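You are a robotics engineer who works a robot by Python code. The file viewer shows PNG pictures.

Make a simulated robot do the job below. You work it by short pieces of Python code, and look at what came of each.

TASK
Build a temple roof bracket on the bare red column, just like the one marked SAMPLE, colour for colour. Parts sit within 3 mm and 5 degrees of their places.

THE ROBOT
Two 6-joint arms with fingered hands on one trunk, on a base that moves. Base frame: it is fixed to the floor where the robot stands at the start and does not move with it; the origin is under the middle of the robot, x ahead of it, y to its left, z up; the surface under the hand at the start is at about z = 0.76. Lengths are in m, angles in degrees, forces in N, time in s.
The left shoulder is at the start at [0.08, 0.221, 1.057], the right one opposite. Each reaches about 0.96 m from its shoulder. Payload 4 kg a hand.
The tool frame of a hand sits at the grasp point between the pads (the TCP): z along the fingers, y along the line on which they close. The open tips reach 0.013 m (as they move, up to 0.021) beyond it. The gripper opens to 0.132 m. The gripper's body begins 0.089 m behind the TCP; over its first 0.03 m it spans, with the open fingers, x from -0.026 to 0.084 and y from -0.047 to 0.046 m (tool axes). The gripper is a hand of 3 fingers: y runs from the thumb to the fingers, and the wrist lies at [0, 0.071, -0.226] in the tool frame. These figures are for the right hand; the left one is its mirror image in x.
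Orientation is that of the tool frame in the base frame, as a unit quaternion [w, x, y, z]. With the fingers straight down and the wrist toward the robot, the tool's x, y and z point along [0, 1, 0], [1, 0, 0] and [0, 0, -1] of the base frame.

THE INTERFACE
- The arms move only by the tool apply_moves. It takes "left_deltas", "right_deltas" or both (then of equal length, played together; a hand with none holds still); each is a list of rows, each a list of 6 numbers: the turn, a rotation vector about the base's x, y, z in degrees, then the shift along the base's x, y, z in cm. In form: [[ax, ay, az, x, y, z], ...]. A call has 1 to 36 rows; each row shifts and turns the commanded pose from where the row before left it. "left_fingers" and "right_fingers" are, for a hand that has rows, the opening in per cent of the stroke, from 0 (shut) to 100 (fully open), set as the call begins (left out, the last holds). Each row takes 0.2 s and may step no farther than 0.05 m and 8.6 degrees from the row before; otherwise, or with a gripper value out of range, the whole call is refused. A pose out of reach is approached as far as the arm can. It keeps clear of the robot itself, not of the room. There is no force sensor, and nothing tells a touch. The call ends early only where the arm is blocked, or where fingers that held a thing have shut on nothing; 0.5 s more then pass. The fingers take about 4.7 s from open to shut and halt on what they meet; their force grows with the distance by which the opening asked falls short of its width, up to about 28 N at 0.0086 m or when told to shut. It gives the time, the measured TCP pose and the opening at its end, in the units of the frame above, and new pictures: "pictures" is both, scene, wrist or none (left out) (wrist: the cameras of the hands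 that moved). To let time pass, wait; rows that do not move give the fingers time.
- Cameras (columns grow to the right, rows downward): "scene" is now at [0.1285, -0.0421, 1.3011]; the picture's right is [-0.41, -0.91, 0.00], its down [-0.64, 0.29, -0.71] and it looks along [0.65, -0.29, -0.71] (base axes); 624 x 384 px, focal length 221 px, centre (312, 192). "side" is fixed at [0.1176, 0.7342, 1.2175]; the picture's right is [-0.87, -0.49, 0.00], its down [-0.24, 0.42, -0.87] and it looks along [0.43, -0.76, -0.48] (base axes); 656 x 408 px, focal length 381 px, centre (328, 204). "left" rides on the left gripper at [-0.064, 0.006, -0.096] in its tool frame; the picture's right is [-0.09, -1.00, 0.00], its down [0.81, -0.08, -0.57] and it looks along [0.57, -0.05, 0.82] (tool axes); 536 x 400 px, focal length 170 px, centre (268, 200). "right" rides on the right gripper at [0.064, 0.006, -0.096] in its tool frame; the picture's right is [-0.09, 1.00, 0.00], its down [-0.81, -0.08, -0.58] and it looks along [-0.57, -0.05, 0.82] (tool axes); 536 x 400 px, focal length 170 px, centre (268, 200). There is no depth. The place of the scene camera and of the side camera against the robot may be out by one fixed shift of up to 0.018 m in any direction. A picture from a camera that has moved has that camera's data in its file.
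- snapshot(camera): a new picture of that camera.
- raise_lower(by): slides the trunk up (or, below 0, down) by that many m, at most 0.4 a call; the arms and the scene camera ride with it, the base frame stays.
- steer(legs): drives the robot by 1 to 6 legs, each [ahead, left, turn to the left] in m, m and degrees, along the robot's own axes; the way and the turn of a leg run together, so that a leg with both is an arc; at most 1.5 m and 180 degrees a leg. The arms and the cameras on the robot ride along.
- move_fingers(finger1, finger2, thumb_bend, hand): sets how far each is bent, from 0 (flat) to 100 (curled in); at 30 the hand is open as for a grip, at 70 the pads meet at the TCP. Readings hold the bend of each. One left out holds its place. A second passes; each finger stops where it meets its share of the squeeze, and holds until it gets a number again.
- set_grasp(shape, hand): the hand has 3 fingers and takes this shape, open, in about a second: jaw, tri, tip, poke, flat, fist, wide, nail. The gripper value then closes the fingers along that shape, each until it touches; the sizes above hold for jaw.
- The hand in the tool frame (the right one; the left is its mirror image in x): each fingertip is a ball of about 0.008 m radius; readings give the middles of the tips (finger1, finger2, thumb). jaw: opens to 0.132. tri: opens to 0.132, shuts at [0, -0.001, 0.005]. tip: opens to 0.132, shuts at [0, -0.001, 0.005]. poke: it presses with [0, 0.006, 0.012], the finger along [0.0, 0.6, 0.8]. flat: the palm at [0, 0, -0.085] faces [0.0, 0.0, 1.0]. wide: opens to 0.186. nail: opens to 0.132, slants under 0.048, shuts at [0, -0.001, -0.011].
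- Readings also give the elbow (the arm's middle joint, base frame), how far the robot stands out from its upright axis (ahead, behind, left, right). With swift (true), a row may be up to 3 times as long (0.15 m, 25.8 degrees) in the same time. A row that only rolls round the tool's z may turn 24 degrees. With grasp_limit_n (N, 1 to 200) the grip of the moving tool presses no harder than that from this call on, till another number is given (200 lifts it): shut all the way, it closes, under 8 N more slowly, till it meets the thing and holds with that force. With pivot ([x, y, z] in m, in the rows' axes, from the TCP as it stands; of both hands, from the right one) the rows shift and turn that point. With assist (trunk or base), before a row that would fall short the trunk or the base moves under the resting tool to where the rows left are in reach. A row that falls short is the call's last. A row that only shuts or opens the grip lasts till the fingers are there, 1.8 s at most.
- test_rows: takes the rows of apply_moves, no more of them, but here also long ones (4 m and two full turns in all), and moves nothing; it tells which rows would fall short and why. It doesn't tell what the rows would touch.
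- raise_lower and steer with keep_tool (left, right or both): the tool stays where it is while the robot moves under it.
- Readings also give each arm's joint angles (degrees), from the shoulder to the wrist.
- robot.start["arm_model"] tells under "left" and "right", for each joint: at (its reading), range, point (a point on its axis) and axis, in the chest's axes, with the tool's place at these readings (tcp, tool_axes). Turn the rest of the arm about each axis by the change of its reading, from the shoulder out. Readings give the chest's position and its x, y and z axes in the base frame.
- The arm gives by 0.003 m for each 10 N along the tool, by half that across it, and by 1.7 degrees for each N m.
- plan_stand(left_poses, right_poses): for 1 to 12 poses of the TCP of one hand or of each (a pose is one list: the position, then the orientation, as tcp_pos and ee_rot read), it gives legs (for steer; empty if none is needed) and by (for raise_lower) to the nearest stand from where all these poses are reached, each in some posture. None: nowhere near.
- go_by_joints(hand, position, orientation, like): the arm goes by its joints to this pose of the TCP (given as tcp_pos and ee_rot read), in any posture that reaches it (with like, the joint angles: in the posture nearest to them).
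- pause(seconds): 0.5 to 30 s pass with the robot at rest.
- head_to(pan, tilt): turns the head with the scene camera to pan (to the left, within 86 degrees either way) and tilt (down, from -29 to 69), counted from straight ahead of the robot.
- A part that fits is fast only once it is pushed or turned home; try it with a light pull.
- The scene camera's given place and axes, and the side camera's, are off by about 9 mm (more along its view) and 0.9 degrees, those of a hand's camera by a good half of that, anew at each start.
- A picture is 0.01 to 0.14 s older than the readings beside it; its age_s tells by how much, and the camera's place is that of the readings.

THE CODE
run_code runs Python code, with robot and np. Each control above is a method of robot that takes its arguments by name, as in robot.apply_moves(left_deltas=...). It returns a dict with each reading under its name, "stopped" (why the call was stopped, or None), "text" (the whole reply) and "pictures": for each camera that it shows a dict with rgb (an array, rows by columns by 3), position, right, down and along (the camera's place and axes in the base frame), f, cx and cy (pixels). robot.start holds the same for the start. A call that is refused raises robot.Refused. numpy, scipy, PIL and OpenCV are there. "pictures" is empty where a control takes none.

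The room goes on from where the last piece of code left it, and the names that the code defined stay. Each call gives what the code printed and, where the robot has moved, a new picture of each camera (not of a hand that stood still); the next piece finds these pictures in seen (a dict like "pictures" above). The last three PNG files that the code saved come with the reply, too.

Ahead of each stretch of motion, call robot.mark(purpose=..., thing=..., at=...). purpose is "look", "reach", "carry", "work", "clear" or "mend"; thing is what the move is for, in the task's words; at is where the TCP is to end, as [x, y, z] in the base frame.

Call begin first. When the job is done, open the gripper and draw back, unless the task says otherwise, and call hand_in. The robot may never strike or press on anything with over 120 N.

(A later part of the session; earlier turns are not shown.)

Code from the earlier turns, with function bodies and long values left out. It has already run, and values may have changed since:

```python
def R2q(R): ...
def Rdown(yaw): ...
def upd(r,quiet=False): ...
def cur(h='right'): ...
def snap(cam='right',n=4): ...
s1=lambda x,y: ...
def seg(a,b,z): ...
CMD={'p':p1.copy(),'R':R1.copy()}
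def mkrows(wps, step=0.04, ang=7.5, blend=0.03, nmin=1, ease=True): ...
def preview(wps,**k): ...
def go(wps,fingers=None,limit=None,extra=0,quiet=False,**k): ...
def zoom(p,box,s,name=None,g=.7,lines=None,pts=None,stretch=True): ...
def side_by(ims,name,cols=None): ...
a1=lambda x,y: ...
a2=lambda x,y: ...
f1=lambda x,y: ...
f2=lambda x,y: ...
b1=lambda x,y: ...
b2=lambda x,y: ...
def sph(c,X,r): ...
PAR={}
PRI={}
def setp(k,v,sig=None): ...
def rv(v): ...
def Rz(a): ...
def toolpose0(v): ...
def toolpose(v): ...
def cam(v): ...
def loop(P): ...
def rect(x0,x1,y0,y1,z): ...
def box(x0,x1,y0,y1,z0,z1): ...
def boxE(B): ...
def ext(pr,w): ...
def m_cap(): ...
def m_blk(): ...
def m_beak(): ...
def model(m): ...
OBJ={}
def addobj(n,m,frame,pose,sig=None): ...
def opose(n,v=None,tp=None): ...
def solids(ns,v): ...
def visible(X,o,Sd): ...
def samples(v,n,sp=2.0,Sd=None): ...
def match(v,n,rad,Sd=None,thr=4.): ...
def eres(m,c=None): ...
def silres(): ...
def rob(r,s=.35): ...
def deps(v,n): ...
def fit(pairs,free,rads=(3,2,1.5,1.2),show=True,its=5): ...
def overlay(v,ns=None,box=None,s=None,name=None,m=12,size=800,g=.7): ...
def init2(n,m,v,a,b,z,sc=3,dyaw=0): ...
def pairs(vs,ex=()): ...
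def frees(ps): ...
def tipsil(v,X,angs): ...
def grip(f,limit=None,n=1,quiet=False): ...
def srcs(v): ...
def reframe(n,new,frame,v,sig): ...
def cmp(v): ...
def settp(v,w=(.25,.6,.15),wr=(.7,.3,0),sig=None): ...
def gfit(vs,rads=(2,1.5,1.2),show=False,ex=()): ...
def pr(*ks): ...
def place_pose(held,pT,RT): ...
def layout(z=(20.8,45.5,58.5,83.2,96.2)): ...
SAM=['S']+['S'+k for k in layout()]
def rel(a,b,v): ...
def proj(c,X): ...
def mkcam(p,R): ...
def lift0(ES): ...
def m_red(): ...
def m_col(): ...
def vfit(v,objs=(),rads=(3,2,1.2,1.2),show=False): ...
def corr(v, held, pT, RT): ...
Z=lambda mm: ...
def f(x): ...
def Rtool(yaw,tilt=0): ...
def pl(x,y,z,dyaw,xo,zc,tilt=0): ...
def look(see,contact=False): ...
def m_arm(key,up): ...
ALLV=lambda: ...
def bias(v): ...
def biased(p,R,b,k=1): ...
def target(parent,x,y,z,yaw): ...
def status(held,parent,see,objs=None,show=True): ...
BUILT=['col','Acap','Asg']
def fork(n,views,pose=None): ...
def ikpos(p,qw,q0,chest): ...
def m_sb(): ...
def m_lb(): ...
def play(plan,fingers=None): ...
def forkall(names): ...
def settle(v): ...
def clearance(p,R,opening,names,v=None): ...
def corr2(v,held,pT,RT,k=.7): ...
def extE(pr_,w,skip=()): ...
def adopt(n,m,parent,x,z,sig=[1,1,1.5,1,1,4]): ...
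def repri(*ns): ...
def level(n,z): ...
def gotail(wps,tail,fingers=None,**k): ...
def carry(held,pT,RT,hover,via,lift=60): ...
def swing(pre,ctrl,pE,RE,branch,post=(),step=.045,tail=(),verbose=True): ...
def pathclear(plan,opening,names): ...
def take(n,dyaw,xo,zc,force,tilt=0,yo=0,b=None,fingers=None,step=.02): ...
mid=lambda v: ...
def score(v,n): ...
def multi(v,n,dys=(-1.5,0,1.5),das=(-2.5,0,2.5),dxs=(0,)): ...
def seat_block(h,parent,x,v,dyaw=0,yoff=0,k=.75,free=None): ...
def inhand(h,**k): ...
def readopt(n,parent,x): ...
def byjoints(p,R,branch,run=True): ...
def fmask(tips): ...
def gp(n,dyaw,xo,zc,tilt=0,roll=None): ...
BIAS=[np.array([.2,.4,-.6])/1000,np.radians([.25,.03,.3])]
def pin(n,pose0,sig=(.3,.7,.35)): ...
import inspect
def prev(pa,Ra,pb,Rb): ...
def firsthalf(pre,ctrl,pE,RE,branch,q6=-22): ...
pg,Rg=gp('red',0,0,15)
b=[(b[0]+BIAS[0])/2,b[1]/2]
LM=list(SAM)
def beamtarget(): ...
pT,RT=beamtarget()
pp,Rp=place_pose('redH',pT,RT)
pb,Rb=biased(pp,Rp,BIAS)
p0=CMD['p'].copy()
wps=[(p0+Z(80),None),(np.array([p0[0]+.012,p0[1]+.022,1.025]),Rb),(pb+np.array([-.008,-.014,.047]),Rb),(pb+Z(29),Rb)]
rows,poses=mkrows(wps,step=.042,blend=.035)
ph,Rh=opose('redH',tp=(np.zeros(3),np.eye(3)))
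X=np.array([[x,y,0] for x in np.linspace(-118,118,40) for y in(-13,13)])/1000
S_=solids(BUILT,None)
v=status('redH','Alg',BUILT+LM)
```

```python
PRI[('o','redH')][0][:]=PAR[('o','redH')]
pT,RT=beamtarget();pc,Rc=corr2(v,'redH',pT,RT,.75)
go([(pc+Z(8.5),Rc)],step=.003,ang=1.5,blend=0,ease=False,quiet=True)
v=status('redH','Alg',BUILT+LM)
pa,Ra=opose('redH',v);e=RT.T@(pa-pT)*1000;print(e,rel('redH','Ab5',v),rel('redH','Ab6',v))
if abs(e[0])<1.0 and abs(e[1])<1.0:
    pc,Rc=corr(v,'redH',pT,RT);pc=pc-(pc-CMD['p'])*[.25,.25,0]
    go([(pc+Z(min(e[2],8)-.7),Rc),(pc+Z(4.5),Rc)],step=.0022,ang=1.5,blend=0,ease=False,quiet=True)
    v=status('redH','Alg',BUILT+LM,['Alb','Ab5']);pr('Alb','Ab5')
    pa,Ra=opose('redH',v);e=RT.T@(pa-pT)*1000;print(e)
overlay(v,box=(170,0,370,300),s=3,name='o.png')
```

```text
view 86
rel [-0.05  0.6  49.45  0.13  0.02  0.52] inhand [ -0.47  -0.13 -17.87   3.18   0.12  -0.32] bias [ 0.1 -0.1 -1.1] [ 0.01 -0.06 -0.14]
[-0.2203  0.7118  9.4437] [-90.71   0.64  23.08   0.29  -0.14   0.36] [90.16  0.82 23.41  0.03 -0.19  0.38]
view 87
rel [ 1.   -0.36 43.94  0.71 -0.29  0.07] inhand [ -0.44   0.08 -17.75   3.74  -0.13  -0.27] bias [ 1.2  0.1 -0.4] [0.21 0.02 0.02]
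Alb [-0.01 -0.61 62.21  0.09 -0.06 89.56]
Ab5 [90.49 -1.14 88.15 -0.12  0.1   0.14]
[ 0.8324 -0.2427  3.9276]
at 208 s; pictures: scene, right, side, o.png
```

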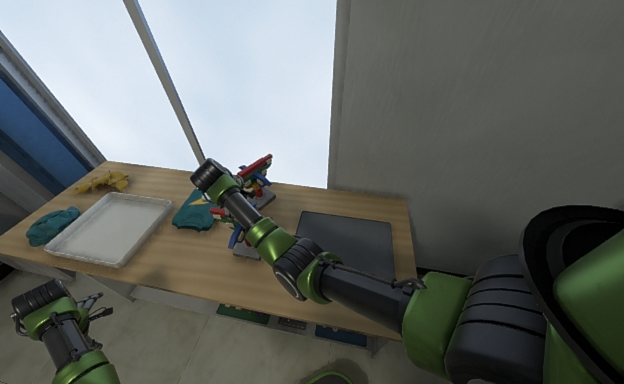

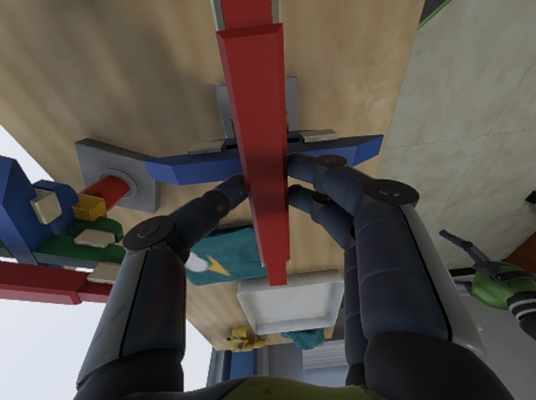

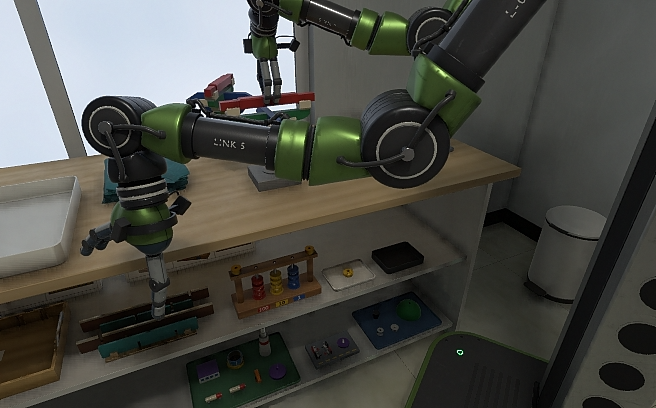

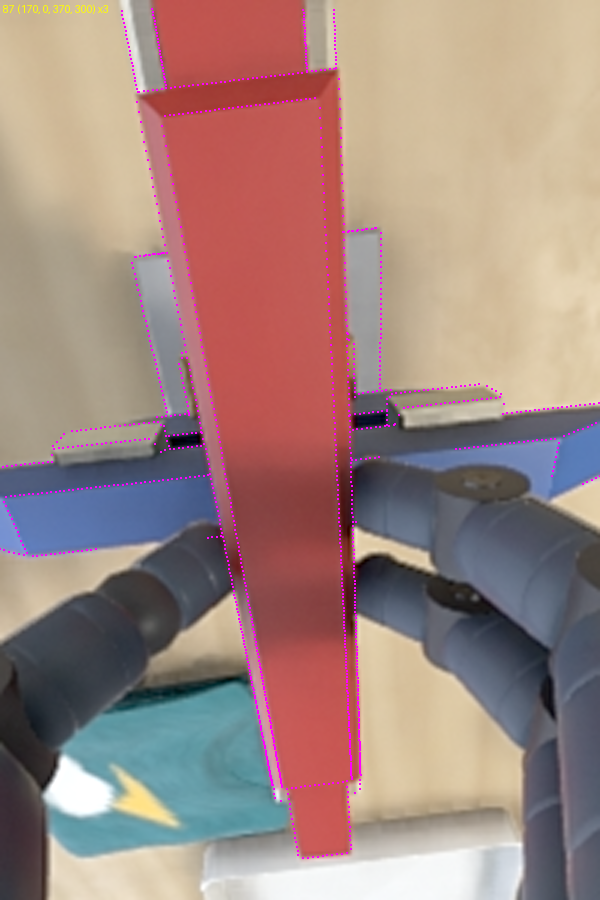

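```python
pc,Rc=corr(v,'redH',pT,RT);pc=pc-(pc-CMD['p'])*[.4,.4,0]
go([(pc+Z(.2),CMD['R'])],step=.002,ang=1.5,blend=0,ease=False,quiet=True)
v=status('redH','Alg',BUILT+LM,['Alb','Ab5']);pr('Alb','Ab5')
pa,Ra=opose('redH',v);e=RT.T@(pa-pT)*1000;print(e,rel('redH','col',v))
overlay(v,box=(170,0,370,300),s=3,name='o.png')
```

```text
view 88
rel [-0.17  0.11 40.33 -1.51  0.16 -0.11] inhand [ -0.52   0.18 -18.09   1.54   0.38  -0.4 ] bias [ 0.7 -0.4 -0.9] [ 0.24 -0.02  0.05]
Alb [-0.29 -0.39 62.14  0.08 -0.08 89.54]
Ab5 [91.57 -1.76 88.01 -0.07  0.09  0.73]
[-0.3301  0.226   0.3215] [ -0.29  -0.46 102.32  -1.47   0.09  -0.21]
at 209 s; pictures: scene, right, side, o.png
```

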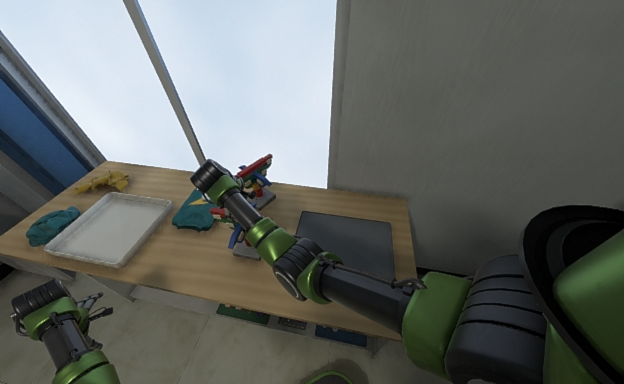

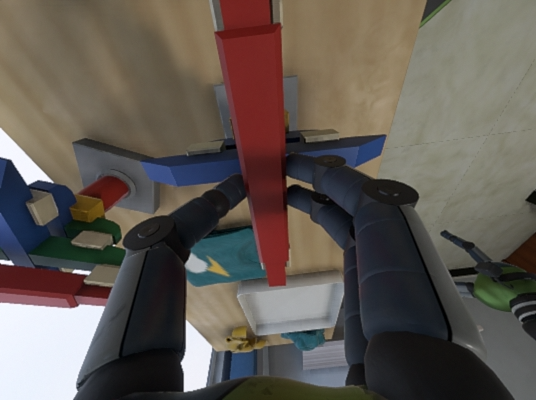

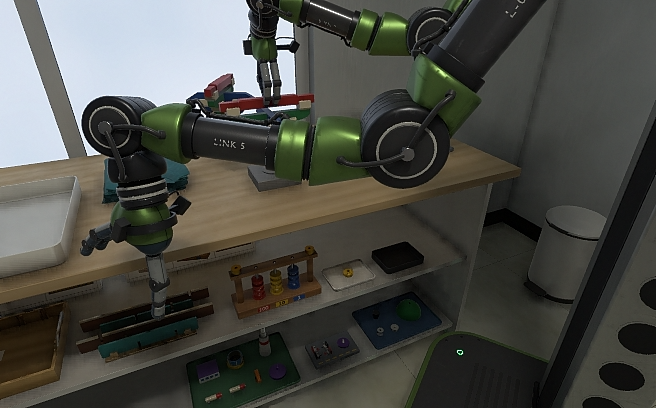

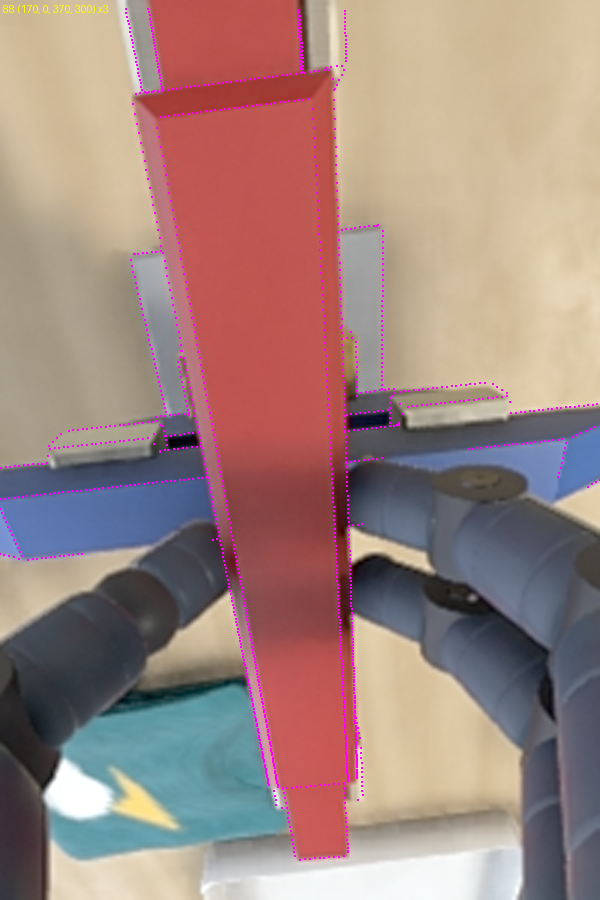

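```python
PAR[('o','Ab5')][:]=[90.4,-0.7,88.1,0,0,0]
robot.mark(purpose='clear',thing='red beam',at=[float(x) for x in CMD['p']+Z(50)])
grip(0,2)
grip(33)
addobj('Ared',OBJ['red'][0] if 'red' in OBJ else OBJ['redH'][0],'col',[-0.2,-0.5,102,0,0,-0.2],[1.5,1.5,1.5,2,1,2]);BUILT.append('Ared')
v=look(BUILT+LM);vfit(v,['Ared','Alb']);pr('Ared','Alb')
overlay(v,box=(130,0,400,300),s=3,name='o.png')
```

```text
t 209.5 stopped None tcp [0.7026, 0.0005, 0.9766] rot [-0.014, -0.45, 0.892, 0.022] open 0.0221 q [-24.1, 44.4, 0.0, 65.0, 148.3, 89.2, 55.3] chest [0.0039, 0.0008, 1.3711]
   tips [[0.0117, 0.0195, 0.005], [-0.0113, 0.0204, 0.0056], [-0.0003, -0.0199, 0.0057]] [63.0, 63.0, 64.0]
t 210.6 stopped None tcp [0.7026, 0.0005, 0.9761] rot [-0.014, -0.45, 0.893, 0.023] open 0.0427 q [-24.1, 44.4, 0.0, 65.0, 148.3, 89.2, 55.3] chest [0.004, 0.0009, 1.3711]
   tips [[0.0129, 0.0301, 0.0045], [-0.0123, 0.0299, 0.005], [0.0002, -0.0307, 0.0044]] [57.0, 57.0, 58.0]
view 89
Ared [  2.05  -0.14 102.31   1.85   0.39  -0.19]
Alb [-0.25 -0.23 62.15  0.07 -0.06 89.54]
at 211 s; pictures: scene, right, side, o.png
```

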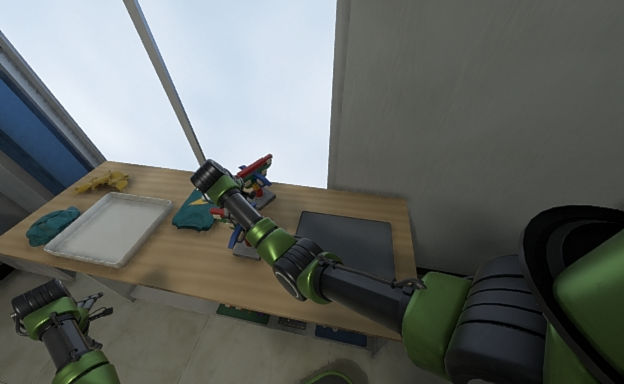

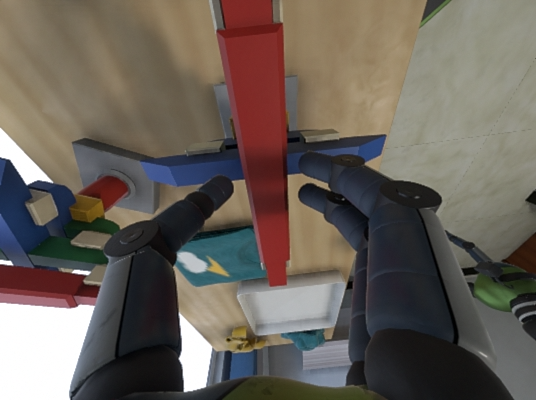

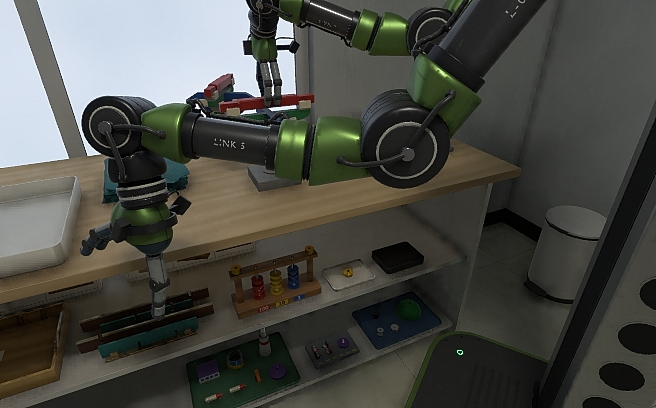

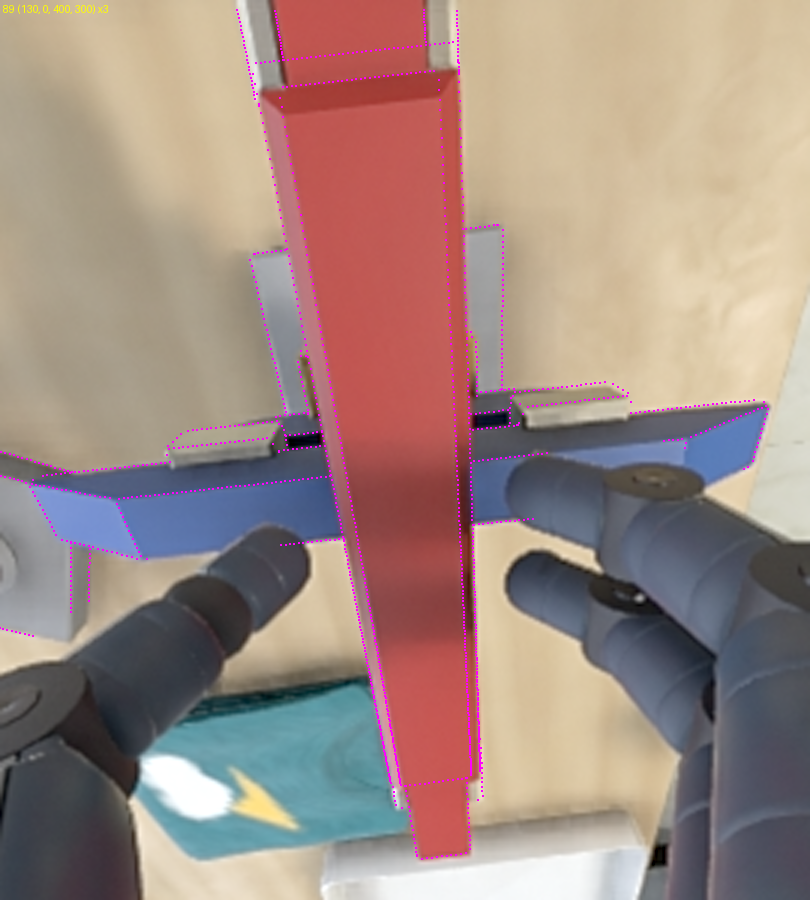

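```python
print(OBJ['red'],OBJ['redH'],OBJ['Ared'],[ (n,OBJ[n]) for n in SAM])
print([ (k,np.round(PAR[k],2)) for k in PAR if k[0] not in('o','v')])
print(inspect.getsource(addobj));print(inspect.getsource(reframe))
pr(*SAM)
```

```text
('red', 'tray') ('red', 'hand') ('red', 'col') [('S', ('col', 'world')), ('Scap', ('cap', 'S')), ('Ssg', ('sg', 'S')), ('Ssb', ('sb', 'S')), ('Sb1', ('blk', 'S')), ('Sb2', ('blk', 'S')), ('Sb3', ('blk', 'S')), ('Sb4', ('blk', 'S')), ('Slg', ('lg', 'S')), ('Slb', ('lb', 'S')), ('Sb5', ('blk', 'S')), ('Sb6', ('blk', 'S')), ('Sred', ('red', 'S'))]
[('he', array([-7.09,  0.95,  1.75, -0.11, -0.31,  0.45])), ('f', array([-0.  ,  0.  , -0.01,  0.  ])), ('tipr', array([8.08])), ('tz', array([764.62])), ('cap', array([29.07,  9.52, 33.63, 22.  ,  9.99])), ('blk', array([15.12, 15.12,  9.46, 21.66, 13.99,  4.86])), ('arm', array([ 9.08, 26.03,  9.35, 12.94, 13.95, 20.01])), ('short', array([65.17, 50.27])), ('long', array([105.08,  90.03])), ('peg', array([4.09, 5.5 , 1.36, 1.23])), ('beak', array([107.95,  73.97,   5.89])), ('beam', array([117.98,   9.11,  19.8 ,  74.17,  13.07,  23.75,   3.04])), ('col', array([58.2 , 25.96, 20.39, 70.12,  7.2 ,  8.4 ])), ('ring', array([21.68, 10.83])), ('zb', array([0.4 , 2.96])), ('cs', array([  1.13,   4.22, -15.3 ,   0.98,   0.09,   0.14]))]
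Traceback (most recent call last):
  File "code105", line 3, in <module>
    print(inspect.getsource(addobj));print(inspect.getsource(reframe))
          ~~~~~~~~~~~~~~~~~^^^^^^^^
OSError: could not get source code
at 211 s; pictures: none, as the robot has not moved
```

```python
multi(v,'Ared',dys=(-.5,0,.5),das=(0,),dxs=(-1,-.5,0,.5));pr('Ared')
overlay(v,box=(130,0,400,300),s=3,name='o.png')
```

```text
Ared scores [429, 429, 429, 429, 429, 429, 429, 429, 429, 395, 384, 384, 382] [ -0.27  -0.29 102.11   1.4    0.05  -0.2 ]
Ared [ -0.27  -0.29 102.11   1.4    0.05  -0.2 ]
at 211 s; pictures: o.png
```

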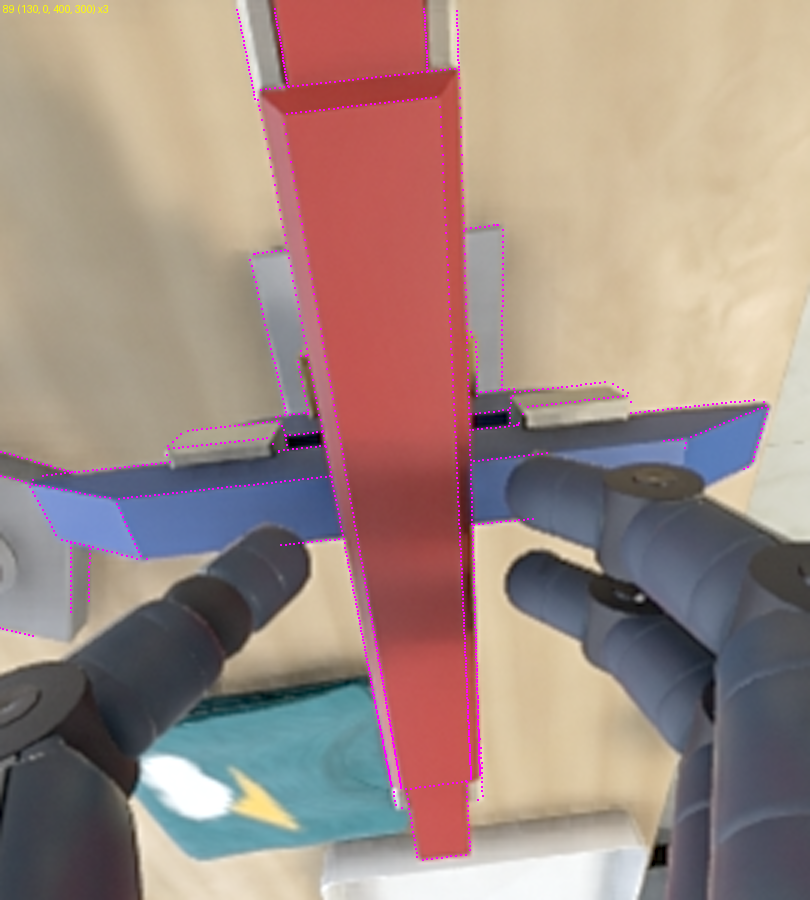

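```python
repri('Ared')
p0=CMD['p'].copy();pF=np.array([0.53,-0.15,1.01]);RF=Rdown(-139)
robot.mark(purpose='clear',thing='finished roof bracket',at=[float(x) for x in pF])
wps=[(p0+Z(60),None),(pF,RF)]
rows,poses=mkrows(wps,step=.03,blend=.02);print([clearance(p,R,o,BUILT) for (p,R),o in zip(poses,np.linspace(.043,.1,len(poses)))])
go(wps,step=.03,blend=.02,fingers=100)
v=look(BUILT+LM);vfit(v);print(bias(v))
overlay(v,box=(150,130,400,370),s=4,name='o.png')
```

```text
[{'Ared': np.float64(6.6)}, {}, {}, {}, {}, {}, {}, {}, {}, {}, {}, {}]
t 213.6 stopped None tcp [0.5292, -0.1476, 1.0102] rot [0.0, -0.349, 0.937, 0.001] open 0.1315 q [-17.2, 17.5, 0.0, 117.0, 141.0, 110.6, 44.4] chest [0.0025, 0.0019, 1.3708]
   err mm [-0.8  2.4  0.2] deg [ 0.11  0.04 -0.14]
view 90
(array([ 0.0007, -0.0009, -0.0014]), array([-0.001 , -0.0009,  0.0027]))
at 214 s; pictures: scene, right, side, o.png
```

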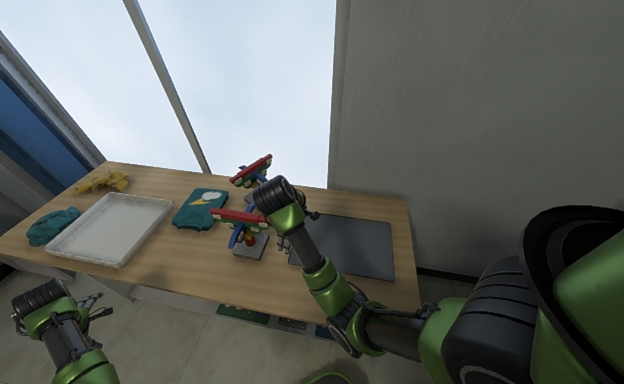

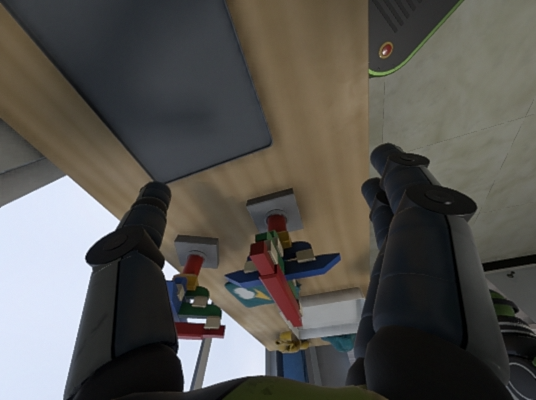

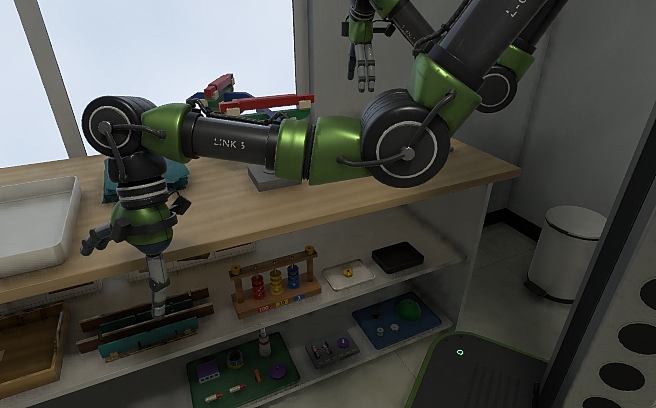

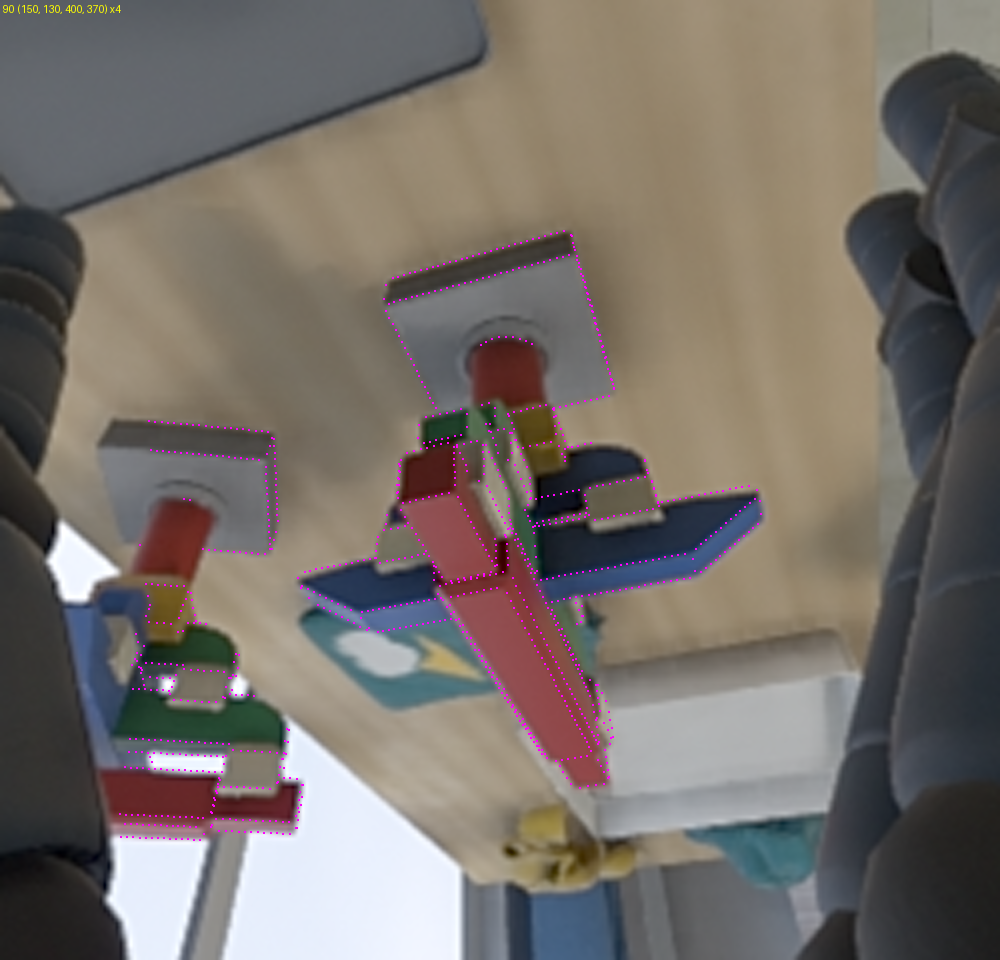

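```python
names=[n for n in BUILT if n!='col']
fit(pairs([89,90]),[('v',89),('v',90)]+[('o',n) for n in names],rads=(1.5,1.2,1.2),show=False)
pr('col',*names);print();pr(*SAM)
from PIL import Image
im=Image.fromarray(seen['scene']['rgb']).crop((190,140,310,270)).resize((960,1040),Image.LANCZOS);im.save('s.png')
im=Image.fromarray(seen['side']['rgb']).crop((180,60,330,130)).resize((1200,560),Image.LANCZOS);im.save('d.png')
```

```text
col [ 700.5     0.03  856.41   -0.      0.   -126.76]
Acap [ 0.32 -0.01 -0.15  0.01  0.    0.41]
Asg [-0.47 -0.52 22.01 -0.   -0.01  0.06]
Asb [-0.34 -0.39 21.89  0.02  0.   89.89]
Ab1 [49.8  -1.18 48.01  0.05  0.    0.38]
Ab2 [-50.66  -1.1   48.01   0.     0.    -0.32]
Ab3 [-0.08 49.49 48.07  0.02 -0.01 89.28]
Ab4 [ -0.66 -50.86  47.94   0.01  -0.01  89.38]
Alg [-0.47 -0.66 62.01  0.03 -0.08 -0.2 ]
Alb [-0.56 -0.44 62.09  0.09 -0.09 89.46]
Ab6 [-90.68  -0.41  88.29   0.13   0.15   0.15]
Ab5 [90.36 -1.15 88.13 -0.12  0.09 -0.25]
Ared [ -0.55  -0.52 102.11   1.38   0.02  -0.28]

S [ 957.57 -103.97  856.79    0.01   -0.    -62.82]
Scap [-0.13 -0.15  0.16  0.   -0.    0.  ]
Ssg [ 0.24  0.17 21.96 -0.    0.   -0.  ]
Ssb [-0.07  0.09 22.14  0.   -0.   90.  ]
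Sb1 [50.7   0.13 48.19 -0.   -0.   -0.  ]
Sb2 [-50.34  -0.38  48.43  -0.     0.    -0.01]
Sb3 [ 0.08 50.98 48.06  0.   -0.   90.  ]
Sb4 [  0.05 -50.92  46.77  -0.     0.    90.  ]
Slg [ 0.33  0.05 62.23 -0.   -0.   -0.  ]
Slb [ 0.18 -0.31 62.36  0.    0.   89.99]
Sb5 [90.64  0.03 87.7  -0.   -0.   -0.  ]
Sb6 [-90.29  -0.2   88.62   0.     0.     0.  ]
Sred [ -0.13   0.1  102.73  -0.    -0.    -0.04]
at 214 s; pictures: s.png, d.png
```

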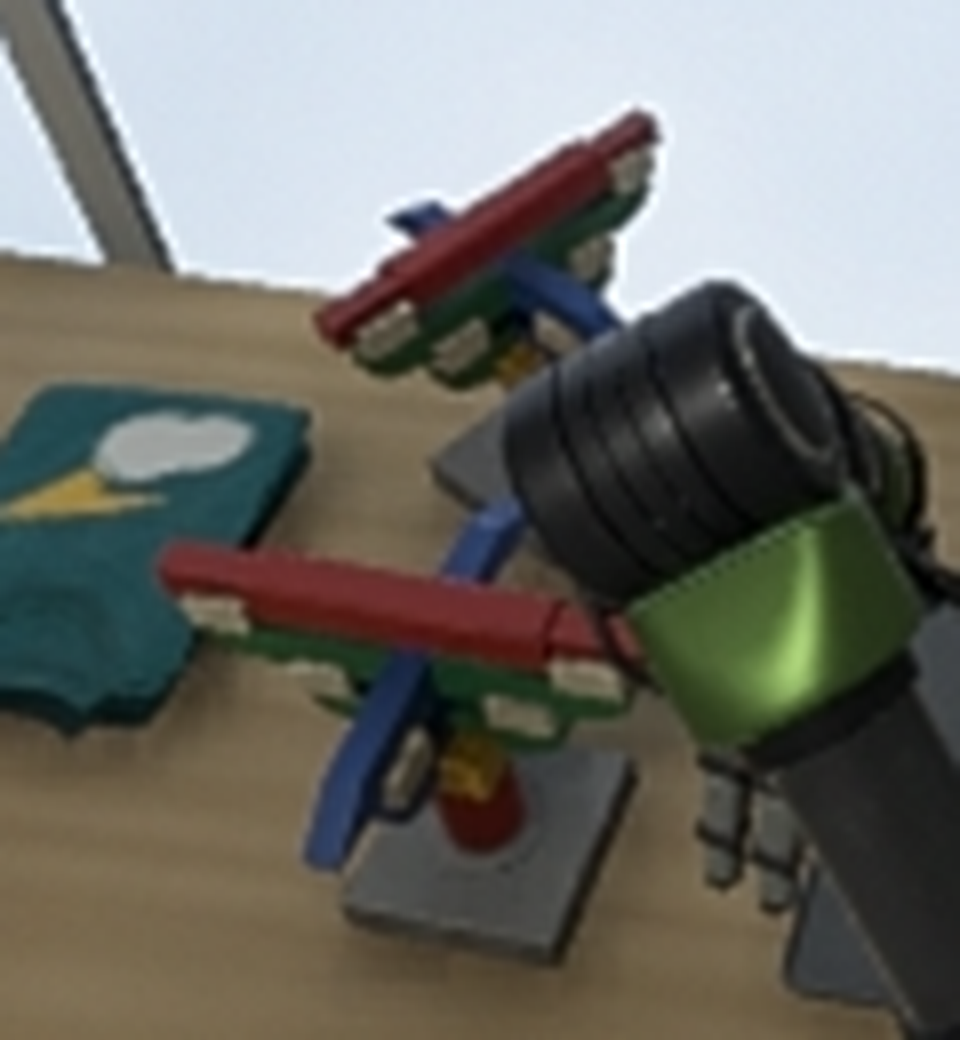

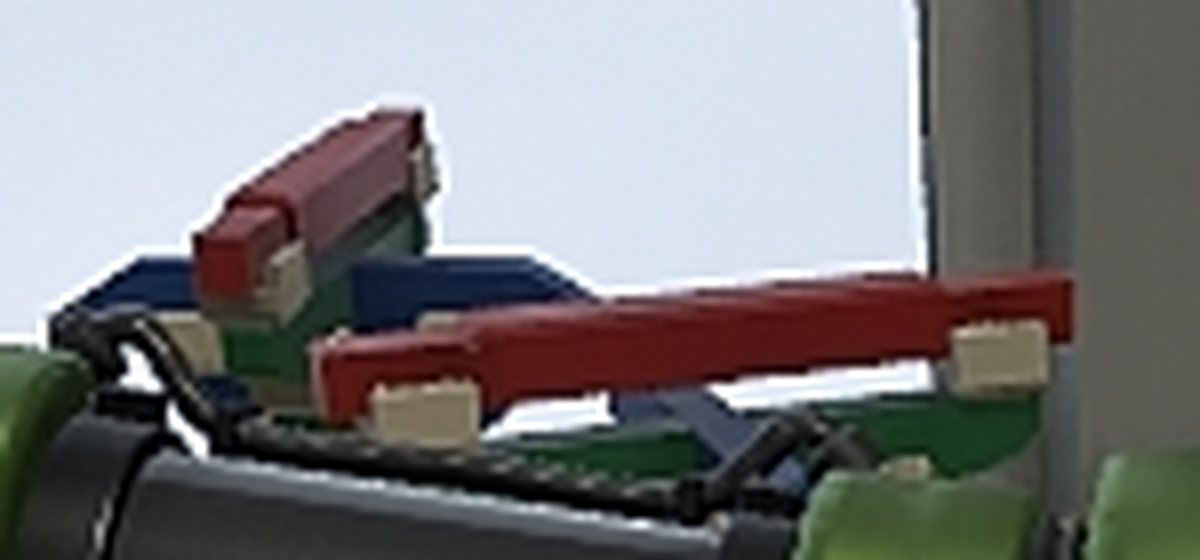

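Request:
hand_in()

```text
Handed in.
```

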